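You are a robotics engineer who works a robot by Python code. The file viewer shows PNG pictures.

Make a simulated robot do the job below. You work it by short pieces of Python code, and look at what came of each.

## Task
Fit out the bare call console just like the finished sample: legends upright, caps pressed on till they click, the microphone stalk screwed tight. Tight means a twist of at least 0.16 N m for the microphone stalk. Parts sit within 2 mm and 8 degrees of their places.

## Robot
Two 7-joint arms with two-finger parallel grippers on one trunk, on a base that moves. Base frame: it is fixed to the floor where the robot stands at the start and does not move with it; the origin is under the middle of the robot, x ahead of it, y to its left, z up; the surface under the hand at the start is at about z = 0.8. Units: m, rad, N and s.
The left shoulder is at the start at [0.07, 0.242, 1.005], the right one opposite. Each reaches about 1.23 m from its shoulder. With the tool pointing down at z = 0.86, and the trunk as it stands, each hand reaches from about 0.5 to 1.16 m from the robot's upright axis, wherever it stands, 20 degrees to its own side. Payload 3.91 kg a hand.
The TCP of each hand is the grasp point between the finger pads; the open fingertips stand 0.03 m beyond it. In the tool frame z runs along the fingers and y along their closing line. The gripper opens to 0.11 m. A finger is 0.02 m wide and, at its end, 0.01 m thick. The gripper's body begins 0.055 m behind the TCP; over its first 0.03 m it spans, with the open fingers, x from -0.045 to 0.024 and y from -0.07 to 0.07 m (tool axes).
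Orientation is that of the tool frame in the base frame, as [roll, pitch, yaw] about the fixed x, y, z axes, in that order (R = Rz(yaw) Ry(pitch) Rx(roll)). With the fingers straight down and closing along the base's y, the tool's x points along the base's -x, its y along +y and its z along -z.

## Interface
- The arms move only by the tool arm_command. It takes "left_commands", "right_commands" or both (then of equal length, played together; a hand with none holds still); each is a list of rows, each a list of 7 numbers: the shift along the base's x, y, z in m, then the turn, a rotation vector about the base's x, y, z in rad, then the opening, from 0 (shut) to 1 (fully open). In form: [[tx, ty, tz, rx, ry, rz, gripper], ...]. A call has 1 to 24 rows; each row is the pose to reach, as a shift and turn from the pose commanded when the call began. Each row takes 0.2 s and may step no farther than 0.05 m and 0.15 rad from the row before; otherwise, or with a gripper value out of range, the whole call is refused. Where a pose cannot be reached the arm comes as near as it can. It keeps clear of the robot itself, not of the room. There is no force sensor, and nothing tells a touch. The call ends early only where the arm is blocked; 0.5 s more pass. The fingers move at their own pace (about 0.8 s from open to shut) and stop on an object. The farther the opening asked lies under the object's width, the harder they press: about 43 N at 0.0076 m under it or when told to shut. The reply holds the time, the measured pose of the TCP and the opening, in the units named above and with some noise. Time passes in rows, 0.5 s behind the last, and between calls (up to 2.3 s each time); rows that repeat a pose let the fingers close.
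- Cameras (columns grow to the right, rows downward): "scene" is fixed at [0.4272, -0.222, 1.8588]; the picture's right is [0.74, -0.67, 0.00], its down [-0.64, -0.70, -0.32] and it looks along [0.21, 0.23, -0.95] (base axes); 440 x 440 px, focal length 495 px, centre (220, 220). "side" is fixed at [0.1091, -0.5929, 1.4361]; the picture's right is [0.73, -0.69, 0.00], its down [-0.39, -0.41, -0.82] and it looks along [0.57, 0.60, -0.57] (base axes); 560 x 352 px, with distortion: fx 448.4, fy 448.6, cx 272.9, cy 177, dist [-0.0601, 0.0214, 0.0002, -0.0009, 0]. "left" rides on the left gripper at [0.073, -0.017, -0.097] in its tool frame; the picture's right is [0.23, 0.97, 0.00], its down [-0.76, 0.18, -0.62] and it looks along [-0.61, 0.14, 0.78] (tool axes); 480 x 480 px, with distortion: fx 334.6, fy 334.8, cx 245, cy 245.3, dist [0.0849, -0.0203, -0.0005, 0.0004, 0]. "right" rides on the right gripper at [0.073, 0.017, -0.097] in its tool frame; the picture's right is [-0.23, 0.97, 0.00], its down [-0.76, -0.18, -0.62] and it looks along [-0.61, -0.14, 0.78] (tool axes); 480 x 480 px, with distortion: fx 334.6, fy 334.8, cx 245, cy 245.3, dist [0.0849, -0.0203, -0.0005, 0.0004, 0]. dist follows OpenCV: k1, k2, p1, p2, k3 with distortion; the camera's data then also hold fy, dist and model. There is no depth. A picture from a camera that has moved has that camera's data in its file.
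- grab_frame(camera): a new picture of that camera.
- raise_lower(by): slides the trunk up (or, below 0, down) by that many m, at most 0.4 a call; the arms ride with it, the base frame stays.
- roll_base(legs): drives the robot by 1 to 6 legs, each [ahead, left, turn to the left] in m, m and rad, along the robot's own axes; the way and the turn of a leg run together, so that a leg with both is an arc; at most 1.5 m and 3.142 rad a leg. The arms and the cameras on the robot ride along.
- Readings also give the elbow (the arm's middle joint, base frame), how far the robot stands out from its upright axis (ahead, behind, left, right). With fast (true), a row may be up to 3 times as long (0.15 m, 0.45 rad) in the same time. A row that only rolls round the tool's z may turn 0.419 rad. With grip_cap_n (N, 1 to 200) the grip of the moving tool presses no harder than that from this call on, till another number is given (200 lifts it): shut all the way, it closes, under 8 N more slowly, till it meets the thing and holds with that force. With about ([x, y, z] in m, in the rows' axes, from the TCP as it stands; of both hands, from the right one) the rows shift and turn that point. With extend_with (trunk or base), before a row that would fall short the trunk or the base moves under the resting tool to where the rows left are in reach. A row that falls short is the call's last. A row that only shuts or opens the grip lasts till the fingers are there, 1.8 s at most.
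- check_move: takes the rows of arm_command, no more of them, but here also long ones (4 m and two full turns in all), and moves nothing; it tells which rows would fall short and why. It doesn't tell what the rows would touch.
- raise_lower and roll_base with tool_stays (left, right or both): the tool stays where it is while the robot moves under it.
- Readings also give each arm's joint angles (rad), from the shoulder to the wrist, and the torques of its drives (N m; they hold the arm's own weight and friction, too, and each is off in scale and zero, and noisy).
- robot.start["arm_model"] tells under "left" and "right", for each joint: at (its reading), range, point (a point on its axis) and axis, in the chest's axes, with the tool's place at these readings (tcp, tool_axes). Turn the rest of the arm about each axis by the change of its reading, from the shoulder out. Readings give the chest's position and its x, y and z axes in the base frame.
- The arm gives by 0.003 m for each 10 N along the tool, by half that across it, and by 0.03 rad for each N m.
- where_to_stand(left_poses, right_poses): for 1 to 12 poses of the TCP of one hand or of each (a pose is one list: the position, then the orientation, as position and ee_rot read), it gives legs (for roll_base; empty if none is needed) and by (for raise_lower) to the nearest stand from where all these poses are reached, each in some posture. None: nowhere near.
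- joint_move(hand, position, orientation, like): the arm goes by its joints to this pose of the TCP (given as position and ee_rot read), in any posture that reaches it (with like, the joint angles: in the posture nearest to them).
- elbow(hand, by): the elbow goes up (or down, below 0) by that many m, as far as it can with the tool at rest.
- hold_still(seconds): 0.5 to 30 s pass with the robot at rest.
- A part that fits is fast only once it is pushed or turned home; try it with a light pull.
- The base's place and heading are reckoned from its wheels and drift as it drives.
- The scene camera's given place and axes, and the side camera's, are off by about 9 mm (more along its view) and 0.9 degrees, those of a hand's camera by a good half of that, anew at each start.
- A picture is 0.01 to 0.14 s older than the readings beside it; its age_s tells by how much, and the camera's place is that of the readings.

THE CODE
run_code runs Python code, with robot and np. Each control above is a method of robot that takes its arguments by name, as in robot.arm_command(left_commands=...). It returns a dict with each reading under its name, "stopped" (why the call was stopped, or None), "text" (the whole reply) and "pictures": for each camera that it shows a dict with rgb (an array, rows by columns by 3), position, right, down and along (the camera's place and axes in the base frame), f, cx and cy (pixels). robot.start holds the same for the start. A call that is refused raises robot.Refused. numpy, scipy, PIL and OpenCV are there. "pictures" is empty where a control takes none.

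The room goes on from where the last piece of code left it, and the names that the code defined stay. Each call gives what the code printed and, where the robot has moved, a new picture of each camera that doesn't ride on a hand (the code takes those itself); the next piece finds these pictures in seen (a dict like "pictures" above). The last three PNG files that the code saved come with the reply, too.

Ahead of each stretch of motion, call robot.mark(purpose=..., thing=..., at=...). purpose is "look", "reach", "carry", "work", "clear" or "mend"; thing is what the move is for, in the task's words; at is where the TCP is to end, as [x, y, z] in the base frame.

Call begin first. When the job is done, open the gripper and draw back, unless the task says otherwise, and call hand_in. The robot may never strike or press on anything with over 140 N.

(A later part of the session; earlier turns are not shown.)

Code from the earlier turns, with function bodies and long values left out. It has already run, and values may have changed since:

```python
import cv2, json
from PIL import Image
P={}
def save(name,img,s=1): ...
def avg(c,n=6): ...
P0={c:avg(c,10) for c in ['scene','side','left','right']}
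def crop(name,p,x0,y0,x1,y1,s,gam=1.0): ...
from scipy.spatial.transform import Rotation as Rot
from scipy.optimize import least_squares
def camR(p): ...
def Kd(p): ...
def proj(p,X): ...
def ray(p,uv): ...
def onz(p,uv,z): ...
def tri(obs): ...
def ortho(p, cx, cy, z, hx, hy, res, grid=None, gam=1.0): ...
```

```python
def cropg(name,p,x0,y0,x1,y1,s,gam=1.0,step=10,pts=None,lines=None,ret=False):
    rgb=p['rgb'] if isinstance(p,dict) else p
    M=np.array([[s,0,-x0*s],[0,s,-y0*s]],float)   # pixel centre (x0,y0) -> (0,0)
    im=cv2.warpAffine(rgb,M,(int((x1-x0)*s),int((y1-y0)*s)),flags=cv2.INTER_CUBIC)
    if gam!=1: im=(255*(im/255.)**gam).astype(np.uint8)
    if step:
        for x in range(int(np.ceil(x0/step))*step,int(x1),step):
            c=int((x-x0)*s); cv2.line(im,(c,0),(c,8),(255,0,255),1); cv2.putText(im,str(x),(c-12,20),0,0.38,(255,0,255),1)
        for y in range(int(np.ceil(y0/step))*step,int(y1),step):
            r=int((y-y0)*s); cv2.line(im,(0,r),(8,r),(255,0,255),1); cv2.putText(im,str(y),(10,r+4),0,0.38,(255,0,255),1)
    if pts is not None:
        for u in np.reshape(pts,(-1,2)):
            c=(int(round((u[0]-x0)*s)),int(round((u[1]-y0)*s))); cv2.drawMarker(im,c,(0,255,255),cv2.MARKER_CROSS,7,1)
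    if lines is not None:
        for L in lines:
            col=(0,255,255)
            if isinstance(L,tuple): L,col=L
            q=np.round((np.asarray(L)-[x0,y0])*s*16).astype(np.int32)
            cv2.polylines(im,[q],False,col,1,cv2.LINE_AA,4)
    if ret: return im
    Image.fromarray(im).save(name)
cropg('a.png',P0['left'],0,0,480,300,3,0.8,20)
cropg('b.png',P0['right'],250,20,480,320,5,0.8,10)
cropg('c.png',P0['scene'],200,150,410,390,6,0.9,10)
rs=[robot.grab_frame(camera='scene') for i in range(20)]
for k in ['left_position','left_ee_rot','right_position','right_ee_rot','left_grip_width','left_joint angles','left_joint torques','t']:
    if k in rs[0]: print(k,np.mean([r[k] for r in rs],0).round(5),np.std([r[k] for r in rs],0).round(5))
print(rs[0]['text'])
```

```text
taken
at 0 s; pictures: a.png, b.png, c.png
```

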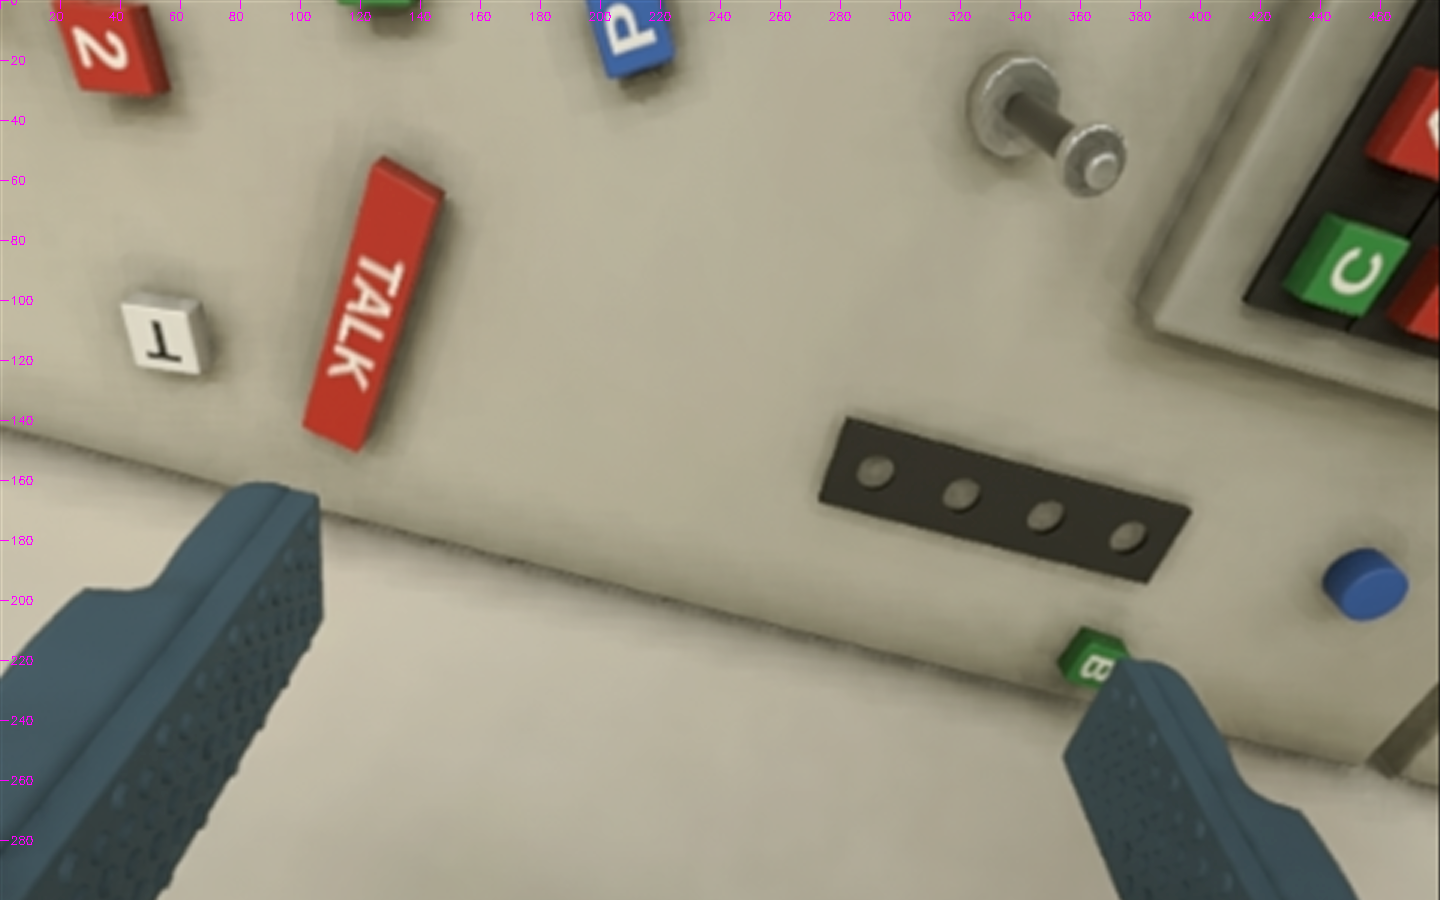

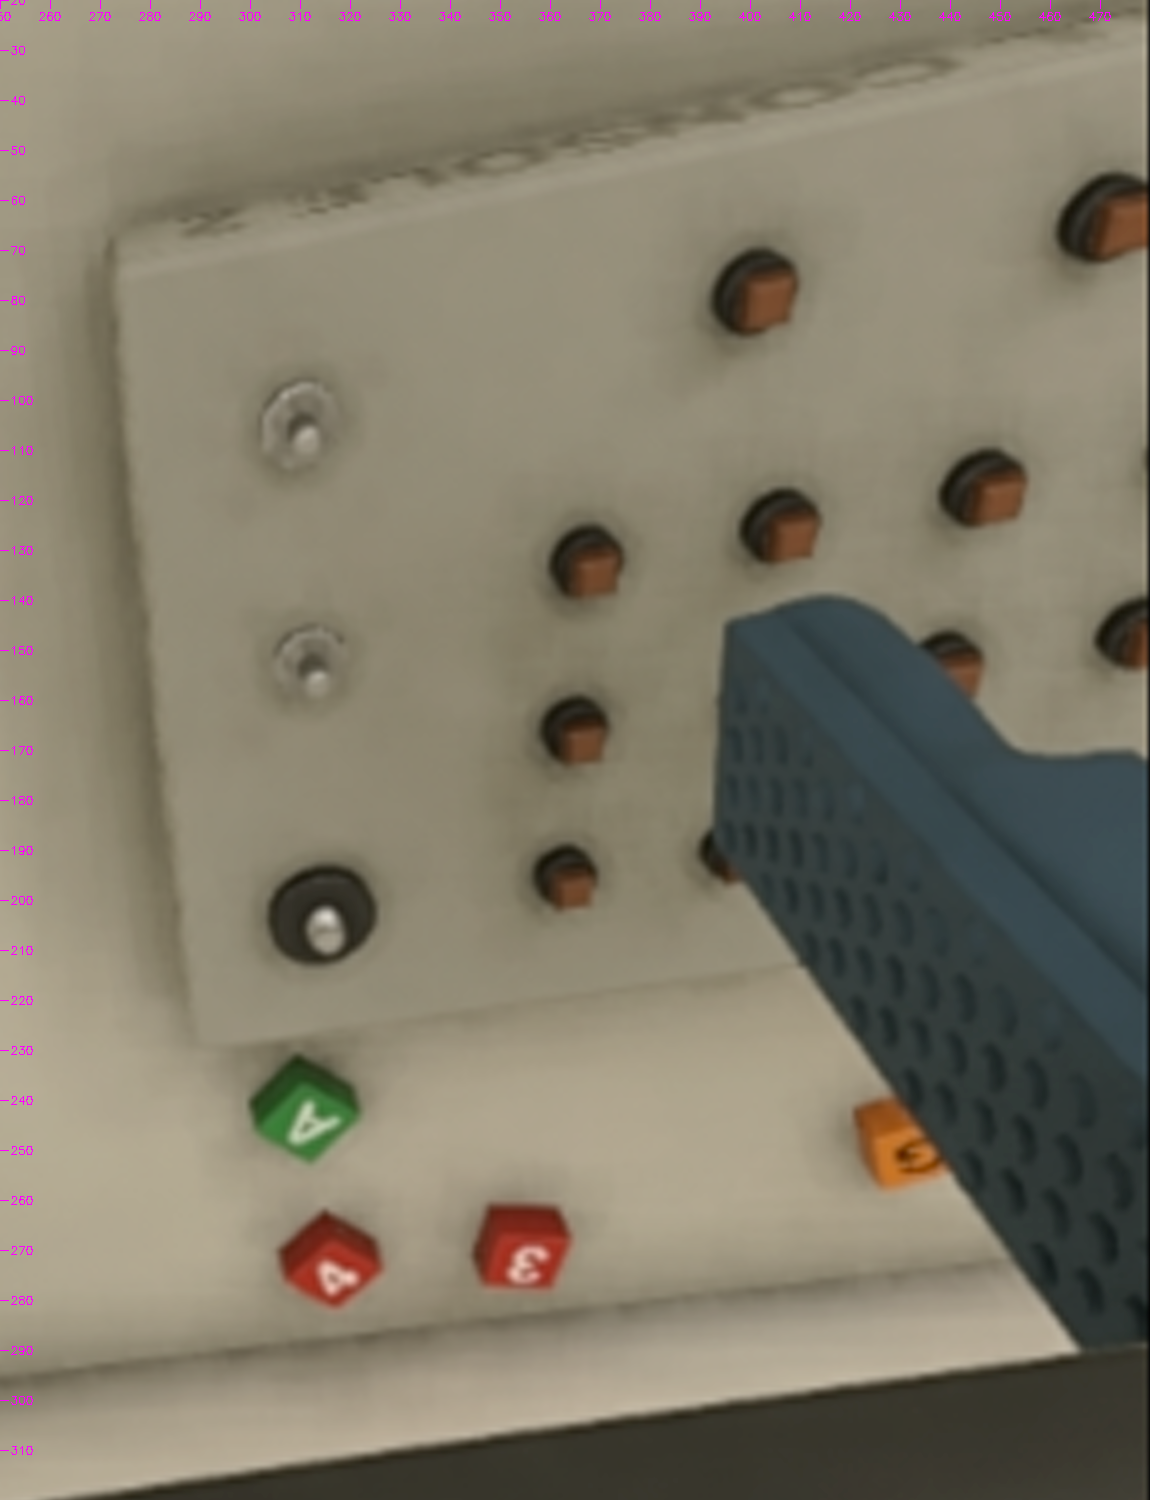

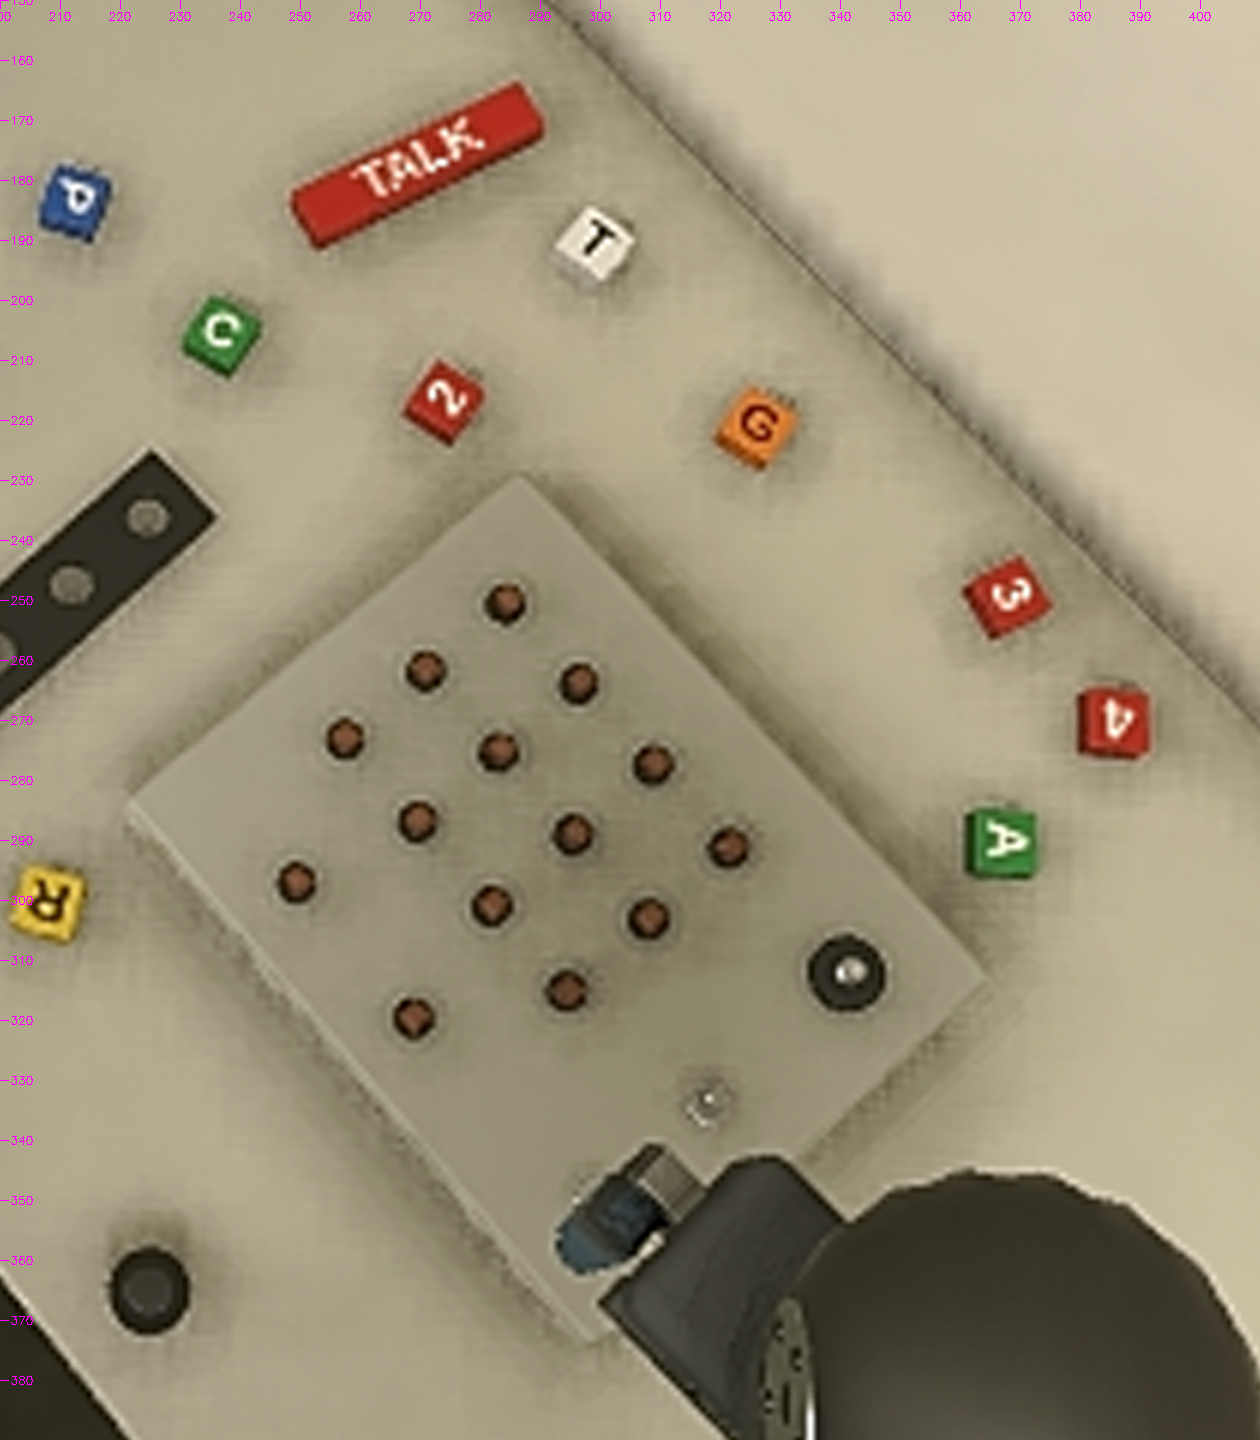

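```python
def TR(r,h):
    return np.array(r[h+'_position'],float),Rot.from_euler('xyz',r[h+'_ee_rot']).as_matrix()
S0=robot.start
def fingers(pos,R,w):
    L=[]
    for s in (1,-1):
        y0=s*w/2; y1=s*(w/2+0.01)
        tip=np.array([[.01,y0,.03],[-.01,y0,.03],[-.01,y1,.03],[.01,y1,.03],[.01,y0,.03]])
        L.append(pos+tip@R.T)
        L.append(pos+np.array([[.01,y0,-.03],[.01,y0,.03],[-.01,y0,.03],[-.01,y0,-.03]])@R.T)
    return L
for c,nm,box,s in [('side','a.png',(210,0,450,240),6),('scene','b.png',(160,40,340,380),4)]:
    L=[]
    for h in ['left','right']:
        pos,R=TR(S0,h); L+=[proj(P0[c],l) for l in fingers(pos,R,0.11)]
    cropg(nm,P0[c],*box,s,0.8,10,lines=L)
ims=[]
for h in ['left','right']:
    pos,R=TR(S0,h); L=[proj(P0[h],l) for l in fingers(pos,R,0.11)]
    ims.append(cropg('',P0[h],0,120,480,340,3.2,0.7,20,lines=L,ret=True))
save('c.png',np.vstack(ims))
for h in ['left','right']:
    ps=[robot.grab_frame(camera=h)['pictures'][h] for i in range(30)]
    print(h,np.std([p['position'] for p in ps],0),np.std([p['along'] for p in ps],0),np.std([p['right'] for p in ps],0))
    pos,R=TR(S0,h); print((P0[h]['position']-pos)@R, R.T@camR(P0[h]))
```

```text
left [0.00000000e+00 5.55111512e-17 2.22044605e-16] [1.11022302e-16 5.55111512e-17 2.22044605e-16] [0.00000000e+00 1.11022302e-16 6.50521303e-19]
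[ 0.073626   -0.01732677 -0.09805414] [[ 0.22403568 -0.7623122  -0.60719694]
 [ 0.97457707  0.17699627  0.1373749 ]
 [ 0.00274903 -0.62253709  0.78258547]]
right [2.77555756e-16 5.55111512e-17 4.44089210e-16] [0.00000000e+00 2.77555756e-17 2.22044605e-16] [1.11022302e-16 3.33066907e-16 0.00000000e+00]
[ 0.07502552  0.01683806 -0.09879833] [[-0.22544175 -0.7615123  -0.60768005]
 [ 0.97425607 -0.17689227 -0.13976492]
 [-0.00106119 -0.62354482  0.78178688]]
at 0 s; pictures: a.png, b.png, c.png
```

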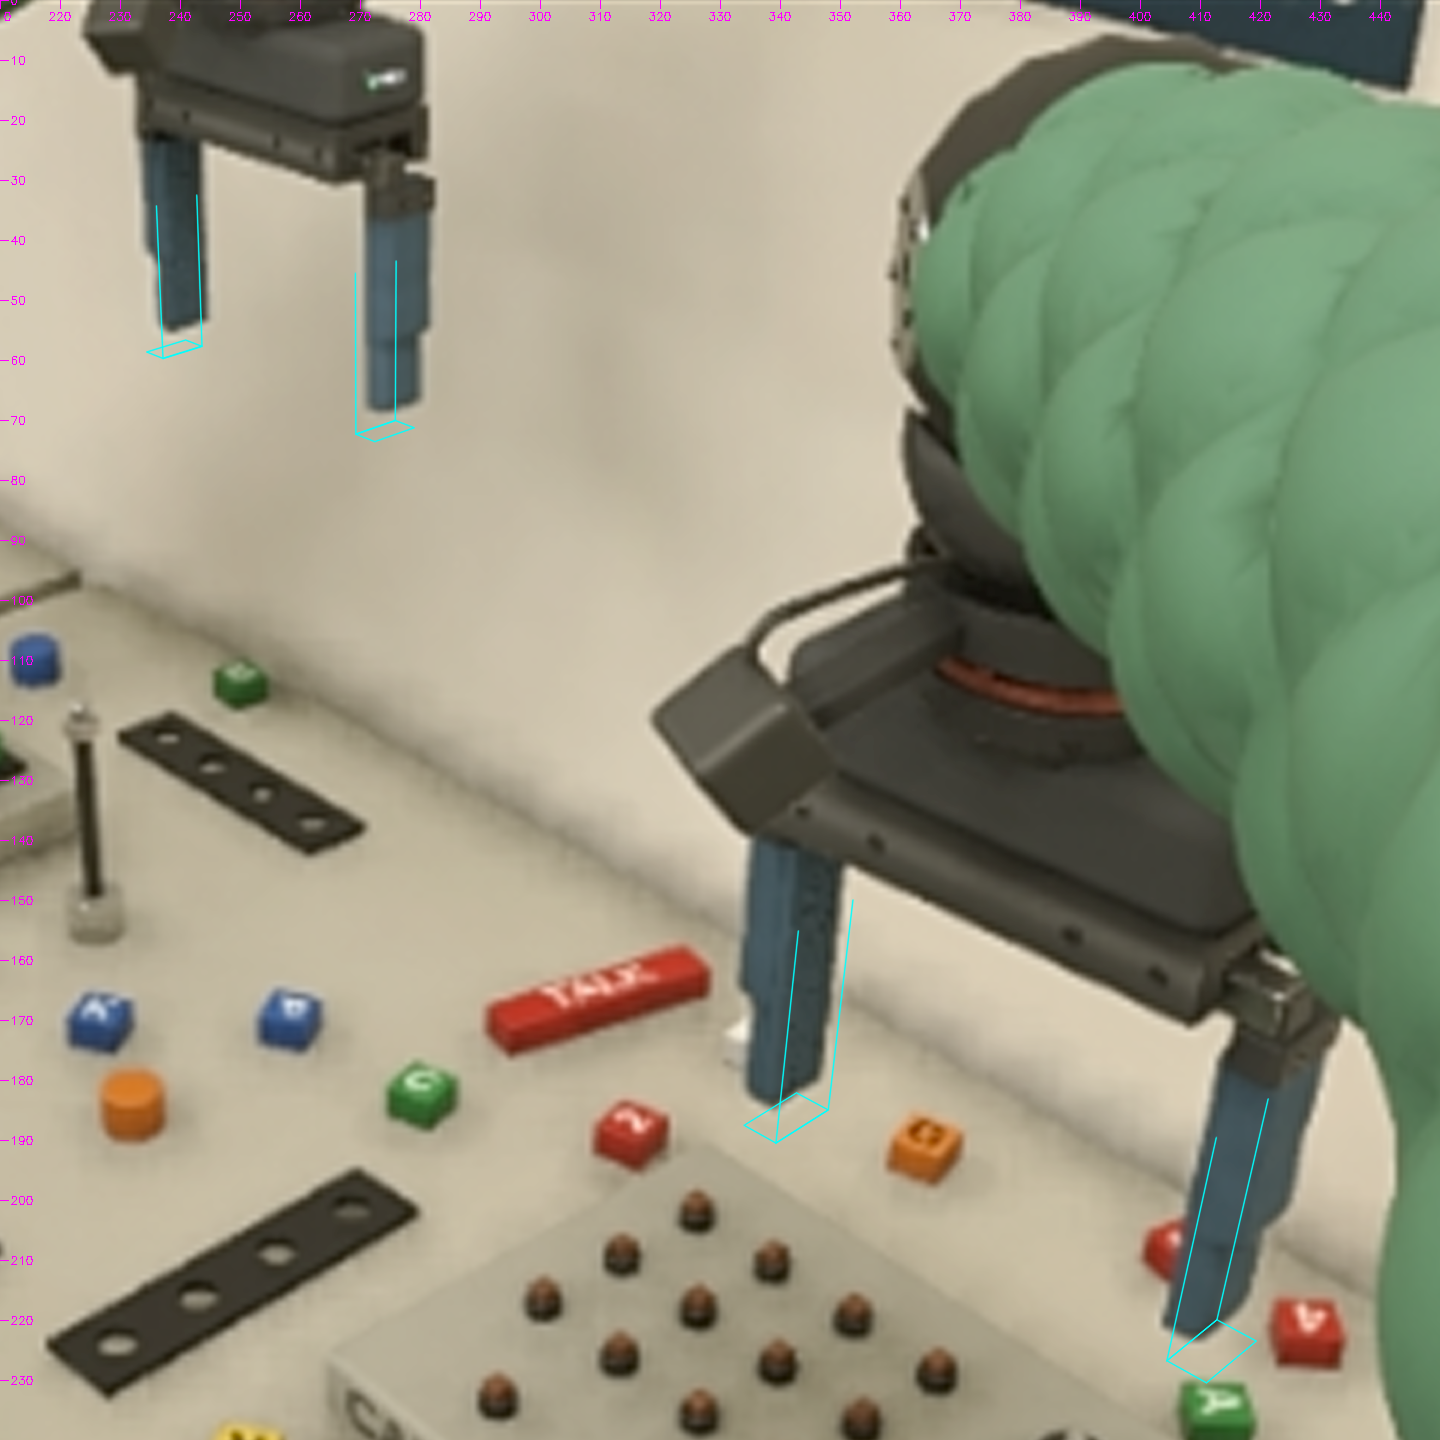

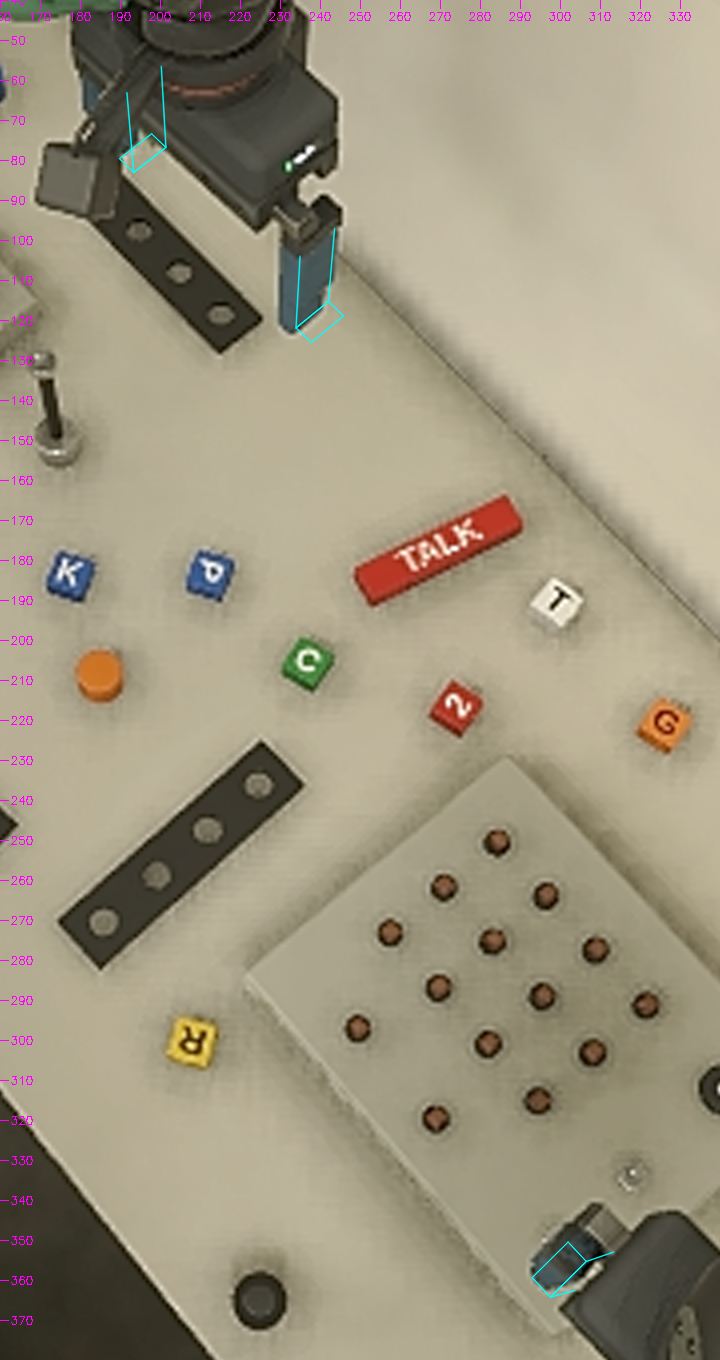

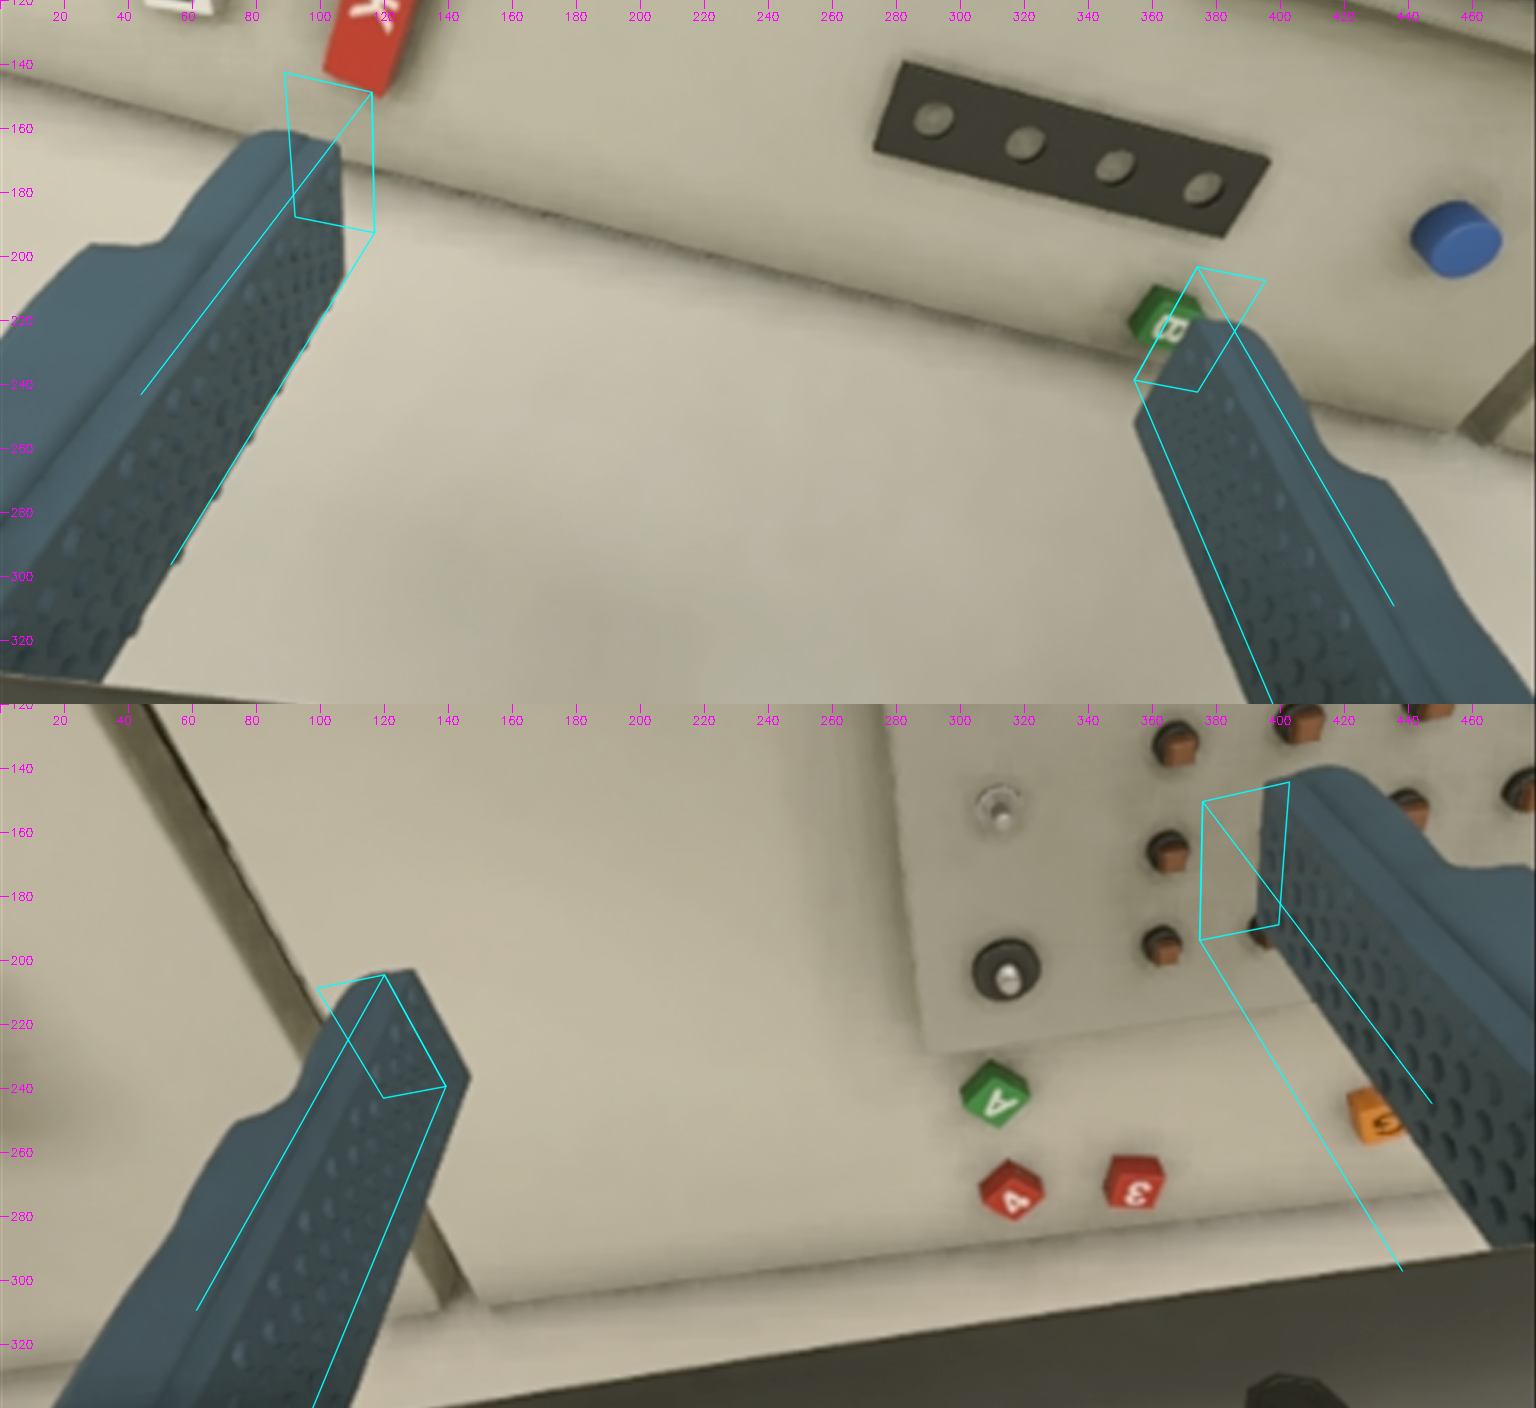

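```python
def blob(p,uv,rad,dark=False):
    im=p['rgb'].astype(float); u,v=uv
    for it in range(3):
        yy,xx=np.mgrid[0:im.shape[0],0:im.shape[1]]
        d=np.hypot(xx-u,yy-v)
        bg=np.median(im[(d>rad)&(d<rad+2)],0)
        m=d<=rad
        px=im[m]
        if dark: w=np.clip((1-px.sum(1)/bg.sum()-0.2)/0.3,0,1)
        else:
            k=(px@bg)/(bg@bg); e=np.linalg.norm(px-k[:,None]*bg,axis=1)/np.maximum(np.linalg.norm(px,axis=1),1)
            w=np.clip((e-0.06)/0.1,0,1)
            M=np.zeros(d.shape); M[m]=w
            from scipy.ndimage import binary_fill_holes,binary_erosion
            M=np.maximum(M,binary_erosion(binary_fill_holes(cv2.morphologyEx((M>0.5).astype(np.uint8),cv2.MORPH_CLOSE,np.ones((3,3))))))
            w=M[m]
        u=(w*xx[m]).sum()/w.sum(); v=(w*yy[m]).sum()/w.sum()
    return np.array([u,v])
OB={}
def add(n,c,uv): OB.setdefault(n,{})[c]=np.array(uv,float)
sc={'F':(144,164.5),'K':(177.5,184),'P':(212.5,184),'C':(237,206),'2':(274,217),'G':(326,221),'3':(368,249.5),'4':(385.5,270),'A':(367,290.5),'R':(208,300.5),'ko':(185,209),'kb':(156,60.5)}
sd={'F':(198.3,160),'K':(227,170.5),'P':(258.5,170),'C':(280.5,182.5),'2':(315.3,189),'G':(364.3,191.5),'4':(428,222),'A':(413,236),'R':(251,244),'ko':(232,184),'kb':(216,110),'B':(250,114)}
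for n,u in sc.items(): add(n,'scene',blob(P0['scene'],u,10))
for n,u in sd.items(): add(n,'side',blob(P0['side'],u,9.5))
for n,u in {'A':(311,241),'4':(316,271.5),'3':(354.5,269.5)}.items(): add(n,'right',blob(P0['right'],u,14))
add('kb','left',blob(P0['left'],(455,194.5),18)); add('B','left',(366,220)); add('2','left',(37,16))
add('TALK','scene',(269.6,177.5)); add('TALK','side',(309.7,166.7)); add('TALK','left',(124.3,101))
add('T','scene',(299,190.7)); add('T','left',(54.5,110.7))
for i,(a,b,c) in enumerate([((215,118.7),(261.7,137.3),(291.7,157.3)),((204.8,108.3),(253.6,132.2),(320.3,164.7)),((194.8,97.7),(245.3,127.5),(348.3,172))]):
    add('s3h%d'%i,'scene',a); add('s3h%d'%i,'side',b); add('s3h%d'%i,'left',c)
add('s3h3','side',(238,123)); add('s3h3','left',(375.7,179))
for i,(a,b) in enumerate([((224.6,236.3),(268.7,201.3)),((212,247.4),(256.4,208.8)),((199.3,258.8),(243.3,216.2)),((186,270.7),(229.8,224.2))]):
    add('s1h%d'%i,'scene',a); add('s1h%d'%i,'side',b)
for i,(a,b) in enumerate([((116.5,213.3),(168.7,188.3)),((128.7,224.3),(178.2,194.6)),((140.5,235.3),(188.3,201.5)),((152.7,246.5),(199,208.6))]):
    add('s2h%d'%i,'scene',a); add('s2h%d'%i,'side',b)
add('stalktop','scene',(170.7,129.7)); add('stalktop','side',(223.8,118)); add('stalktop','left',(367,56.7))
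add('foam','scene',(225,365)); add('foam','side',(267,291.5))
stS={(0,0):(284.3,250.5),(0,1):(296.5,263.8),(0,2):(308.8,277.3),(0,3):(321.4,291),(1,0):(271,261.8),(1,1):(283.2,275.2),(1,2):(295.5,289),(1,3):(308.1,303),(2,0):(257.5,273),(2,1):(269.6,287),(2,2):(282,301),(2,3):(294.5,315),(3,0):(249.4,297),(3,1):(269,319.5)}
sd6={(0,0):(579,313),(0,1):(654,363),(0,2):(736,416),(0,3):(819,472),(1,0):(504,357),(1,1):(580,409),(1,2):(660,464),(1,3):(744,522),(2,0):(426,401),(2,1):(502,456),(2,2):(581,514),(2,3):(665,575),(3,0):(380,499),(3,1):(506,595)}
for k in stS:
    add('st%d%d'%k,'scene',blob(P0['scene'],stS[k],5,True)); add('st%d%d'%k,'side',blob(P0['side'],(230+sd6[k][0]/6-.42,150+sd6[k][1]/6-.42),5.5,True))
for k,u in {(0,3):(363,195.5),(1,3):(365,166),(2,3):(367.3,132.5),(2,2):(406,125),(2,1):(446.5,117.5),(3,1):(401,78)}.items(): add('st%d%d'%k,'right',blob(P0['right'],u,11,True))
add('mic','scene',(341,312.2)); add('mic','side',(388.6,243.7)); add('mic','right',(314.4,203))
add('shb','scene',(318,333.8)); add('shb','side',(367,259.3)); add('shb','right',(312,152.3))
add('sho','side',(349,272.3)); add('sho','right',(310,105))
KN=[]
def known(c,h,pt,uv,s): 
    pos,R=TR(S0,h); KN.append((c,pos+R@np.array(pt),np.array(uv,float),s))
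for pt,uv in [((.01,-.055,.03),(106.3,165.3)),((-.01,-.055,.03),(107.7,206)),((.01,.055,.03),(373.5,219.7)),((-.01,.055,.03),(354.3,252))]: known('left','left',pt,uv,2)
for pt,uv in [((.01,-.055,.03),(129.5,202.5)),((-.01,-.055,.03),(147.3,236.5)),((.01,.055,.03),(395.2,144.3)),((-.01,.055,.03),(392.8,188))]: known('right','right',pt,uv,2)
known('side','left',(.01,.055,.03),(238,55.3),1); known('side','left',(-.01,.055,.03),(244.7,53.5),1); known('side','left',(.01,-.055,.03),(271,67.5),1)
known('side','right',(.01,.055,.03),(339.5,184.5),1); known('side','right',(-.01,.055,.03),(347,180),1); known('side','right',(.01,-.055,.03),(403.8,220.7),1)
known('scene','left',(.01,-.055,.03),(229.8,120.3),1.2)
cams=['scene','side','left','right']
def corr(p,d):
    R=camR(p); q=dict(p); q['position']=p['position']+R@d[:3]; R2=R@Rot.from_rotvec(d[3:]).as_matrix()
    q['right'],q['down'],q['along']=R2.T; return q
names=[n for n in OB if len(OB[n])>1]
X0=np.array([tri([(P0[c],u) for c,u in OB[n].items()])[0] for n in names])
sig={'scene':[.006,.006,.012,.01,.01,.01],'side':[.006,.006,.012,.01,.01,.01],'left':[.004,.004,.006,.006,.006,.006],'right':[.004,.004,.006,.006,.006,.006]}
def res(x):
    C={c:corr(P0[c],x[6*i:6*i+6]) for i,c in enumerate(cams)}; X=x[25:].reshape(-1,3); r=[]
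    for i,c in enumerate(cams):
        r.append(x[6*i:6*i+6]/sig[c])
        idx=[j for j,n in enumerate(names) if c in OB[n]]
        r.append(((proj(C[c],X[idx])-np.array([OB[names[j]][c] for j in idx]))/(0.4 if i<2 else 0.7)).ravel())
    for c,Xk,uv,s in KN: r.append((proj(C[c],Xk)-uv)/s)
    for j,n in enumerate(names):
        if n[0]=='s' and n[2]=='h': r.append([(X[j,2]-x[24]-0.001)/0.0005])
        if len(n)==1: r.append([(X[j,2]-x[24]-0.007)/0.001])
    return np.concatenate(r)
sol=least_squares(res,np.r_[np.zeros(24),0.8,X0.ravel()],loss='soft_l1',x_scale=0.005)
x=sol.x; CAL={c:x[6*i:6*i+6].copy() for i,c in enumerate(cams)}
print(CAL,x[24],sol.cost); XP=dict(zip(names,x[25:].reshape(-1,3)))
C0={c:corr(P0[c],CAL[c]) for c in cams}
for n in names: print(n,XP[n].round(4),{c:(proj(C0[c],XP[n])-u).round(1).tolist() for c,u in OB[n].items()})
for c,Xk,uv,s in KN: print(c,(proj(C0[c],Xk)-uv).round(1))
```

```text
{'scene': array([ 0.00109472, -0.00167525,  0.00693461, -0.00295257,  0.00587386,
        0.01720874]), 'side': array([ 0.00031102, -0.00181153, -0.01247108, -0.01468683, -0.0037413 ,
        0.00060948]), 'left': array([ 0.00099705, -0.00756903,  0.00482132, -0.00421219,  0.00490187,
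        0.00063426]), 'right': array([-0.00637677, -0.00028462,  0.00350592, -0.01049156,  0.00510913,
        0.00515672])} 0.7976888875756549 30.316040549493422
F [0.6348 0.2524 0.8046] {'scene': [-0.1, 0.1], 'side': [0.1, -0.1]}
K [0.6587 0.1617 0.804 ] {'scene': [0.2, 0.2], 'side': [-0.2, -1.1]}
P [0.7169 0.108  0.8045] {'scene': [-0.1, 0.1], 'side': [0.1, -0.1]}
C [0.7199 0.0304 0.8044] {'scene': [-0.1, 0.1], 'side': [0.1, -0.2]}
2 [ 0.7627 -0.0457  0.8042] {'scene': [0.1, -0.2], 'side': [0.3, -0.3], 'left': [0.2, -0.6]}
G [ 0.839  -0.1325  0.8045] {'scene': [-0.2, 0.1], 'side': [0.2, -0.1]}
3 [ 0.8575 -0.2396  0.8046] {'scene': [-0.1, -0.0], 'right': [-0.1, 0.1]}
4 [ 0.8503 -0.2967  0.8046] {'scene': [-0.2, 0.0], 'side': [0.1, 0.0], 'right': [-0.1, 0.3]}
A [ 0.7876 -0.2981  0.8045] {'scene': [0.1, 0.0], 'side': [-0.2, -0.1], 'right': [-0.2, -0.0]}
R [ 0.5277 -0.0808  0.8042] {'scene': [-0.1, 0.2], 'side': [0.1, -0.3]}
ko [0.6305 0.1054 0.8052] {'scene': [-0.1, 0.0], 'side': [0.1, -0.0]}
kb [0.8414 0.4472 0.8054] {'scene': [-0.0, 0.1], 'side': [0.1, 0.0], 'left': [0.1, 0.2]}
B [0.9024 0.3547 0.8043] {'side': [-0.5, -0.5], 'left': [-0.6, -0.0]}
TALK [0.8228 0.0293 0.8027] {'scene': [-0.4, 0.2], 'side': [-0.3, 0.2], 'left': [-0.5, 3.2]}
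T [ 0.8474 -0.0416  0.8052] {'scene': [0.1, 0.5], 'left': [0.3, 0.2]}
s3h0 [0.8392 0.2284 0.7988] {'scene': [0.1, -0.1], 'side': [0.3, 0.2], 'left': [0.3, -0.3]}
s3h1 [0.8409 0.2662 0.7988] {'scene': [0.1, -0.1], 'side': [0.1, 0.3], 'left': [0.2, -0.1]}
s3h2 [0.8427 0.3044 0.7987] {'scene': [-0.0, 0.0], 'side': [0.3, 0.2], 'left': [0.3, 0.0]}
s3h3 [0.8445 0.342  0.7987] {'side': [-0.1, 0.1], 'left': [-0.1, 0.1]}
s1h0 [ 6.525e-01 -7.000e-04  7.988e-01] {'scene': [0.0, -0.2], 'side': [-0.0, 0.6]}
s1h1 [ 6.147e-01 -3.000e-04  7.988e-01] {'scene': [0.0, -0.1], 'side': [-0.0, 0.2]}
s1h2 [5.767e-01 2.000e-04 7.988e-01] {'scene': [-0.1, -0.1], 'side': [0.1, 0.2]}
s1h3 [5.379e-01 3.000e-04 7.988e-01] {'scene': [0.1, -0.1], 'side': [-0.1, 0.2]}
s2h0 [0.5129 0.2052 0.7987] {'scene': [0.2, 0.0], 'side': [-0.3, -0.1]}
s2h1 [0.5157 0.1669 0.7987] {'scene': [-0.1, -0.1], 'side': [0.1, 0.1]}
s2h2 [0.5182 0.129  0.7987] {'scene': [0.0, -0.0], 'side': [-0.0, 0.0]}
s2h3 [0.5211 0.0908 0.7987] {'scene': [0.1, 0.0], 'side': [-0.1, -0.0]}
stalktop [0.711  0.2301 0.9069] {'scene': [-0.1, -0.9], 'side': [-0.1, 0.1], 'left': [-0.4, -0.2]}
foam [ 0.4631 -0.2004  0.8117] {'scene': [-0.0, 0.0], 'side': [0.0, -0.0]}
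st00 [ 0.7154 -0.1185  0.8307] {'scene': [0.1, 0.0], 'side': [-0.1, 0.0]}
st01 [ 0.7135 -0.1562  0.8303] {'scene': [0.0, 0.0], 'side': [-0.0, 0.0]}
st02 [ 0.7115 -0.1944  0.8299] {'scene': [0.0, 0.0], 'side': [-0.0, 0.0]}
st03 [ 0.7096 -0.2322  0.8296] {'scene': [0.1, 0.0], 'side': [0.0, 0.0], 'right': [0.2, -0.0]}
st10 [ 0.6777 -0.1162  0.8305] {'scene': [0.0, 0.0], 'side': [-0.0, 0.0]}
st11 [ 0.6754 -0.1541  0.8304] {'scene': [0.1, 0.0], 'side': [-0.1, 0.0]}
st12 [ 0.6737 -0.1919  0.8298] {'scene': [0.0, 0.0], 'side': [-0.0, 0.0]}
st13 [ 0.6712 -0.2302  0.8304] {'scene': [0.0, 0.1], 'side': [0.0, 0.1], 'right': [0.2, 0.0]}
st20 [ 0.64   -0.1137  0.8301] {'scene': [-0.0, 0.0], 'side': [0.0, -0.0]}
st21 [ 0.6377 -0.152   0.8301] {'scene': [-0.0, -0.0], 'side': [0.2, 0.0], 'right': [0.1, -0.1]}
st22 [ 0.6356 -0.19    0.8298] {'scene': [0.1, 0.0], 'side': [-0.0, 0.0], 'right': [0.1, -0.1]}
st23 [ 0.6337 -0.2277  0.8295] {'scene': [0.1, 0.0], 'side': [0.0, 0.0], 'right': [0.2, -0.0]}
st30 [ 0.5923 -0.1379  0.8301] {'scene': [0.0, -0.0], 'side': [-0.0, 0.0]}
st31 [ 0.5889 -0.1984  0.8297] {'scene': [0.0, -0.0], 'side': [0.0, -0.0], 'right': [0.0, -0.0]}
mic [ 0.7069 -0.2891  0.83  ] {'scene': [-0.0, 0.0], 'side': [-0.1, 0.0], 'right': [-0.0, 0.2]}
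shb [ 0.6406 -0.286   0.8316] {'scene': [-0.1, -0.1], 'side': [-0.1, -0.0], 'right': [-0.3, 0.2]}
sho [ 0.5915 -0.2827  0.8303] {'side': [0.0, -0.0], 'right': [0.0, -0.0]}
left [ 0.2 -1.8]
left [0.3 1.6]
left [ 0.5 -1.4]
left [-0.6  1.3]
right [ 0.1 -1.4]
right [1.3 0.3]
right [-1.  -0.6]
right [-1.4  0.7]
side [ 0.9 -0.4]
side [ 0.6 -0.7]
side [-0.3  0. ]
side [-0.   0.3]
side [ 1.1 -0.6]
side [-0.7 -0.3]
scene [-1.  0.]
at 0 s; pictures: none, as the robot has not moved
```

```python
ZT=0.798
print('wall scene',onz(C0['scene'],np.array([[245,104],[296.5,155.5],[373,232],[410,269]]),ZT).round(4))
print('wall left',onz(C0['left'],np.array([[0,142],[170,186.5],[300,219],[450,254]]),ZT).round(4))
print('wall right',onz(C0['right'],np.array([[250,296],[350,283.5],[450,273]]),ZT).round(4))
save('a.png',ortho(C0['scene'],0.68,0.07,0.81,0.27,0.5,0.00065,0.05))
cropg('b.png',C0['side'],110,90,270,175,10,0.7,10)
cropg('c.png',C0['left'],300,0,480,130,8,0.7,10)
```

```text
wall scene [[ 0.9199  0.2078  0.798 ]
 [ 0.9111  0.026   0.798 ]
 [ 0.8991 -0.221   0.798 ]
 [ 0.8937 -0.3317  0.798 ]]
wall left [[ 0.903  -0.109   0.798 ]
 [ 0.9146  0.0857  0.798 ]
 [ 0.9246  0.2687  0.798 ]
 [ 0.9356  0.5067  0.798 ]]
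wall right [[ 0.8854 -0.409   0.798 ]
 [ 0.8941 -0.2456  0.798 ]
 [ 0.9052 -0.0971  0.798 ]]
at 0 s; pictures: a.png, b.png, c.png
```

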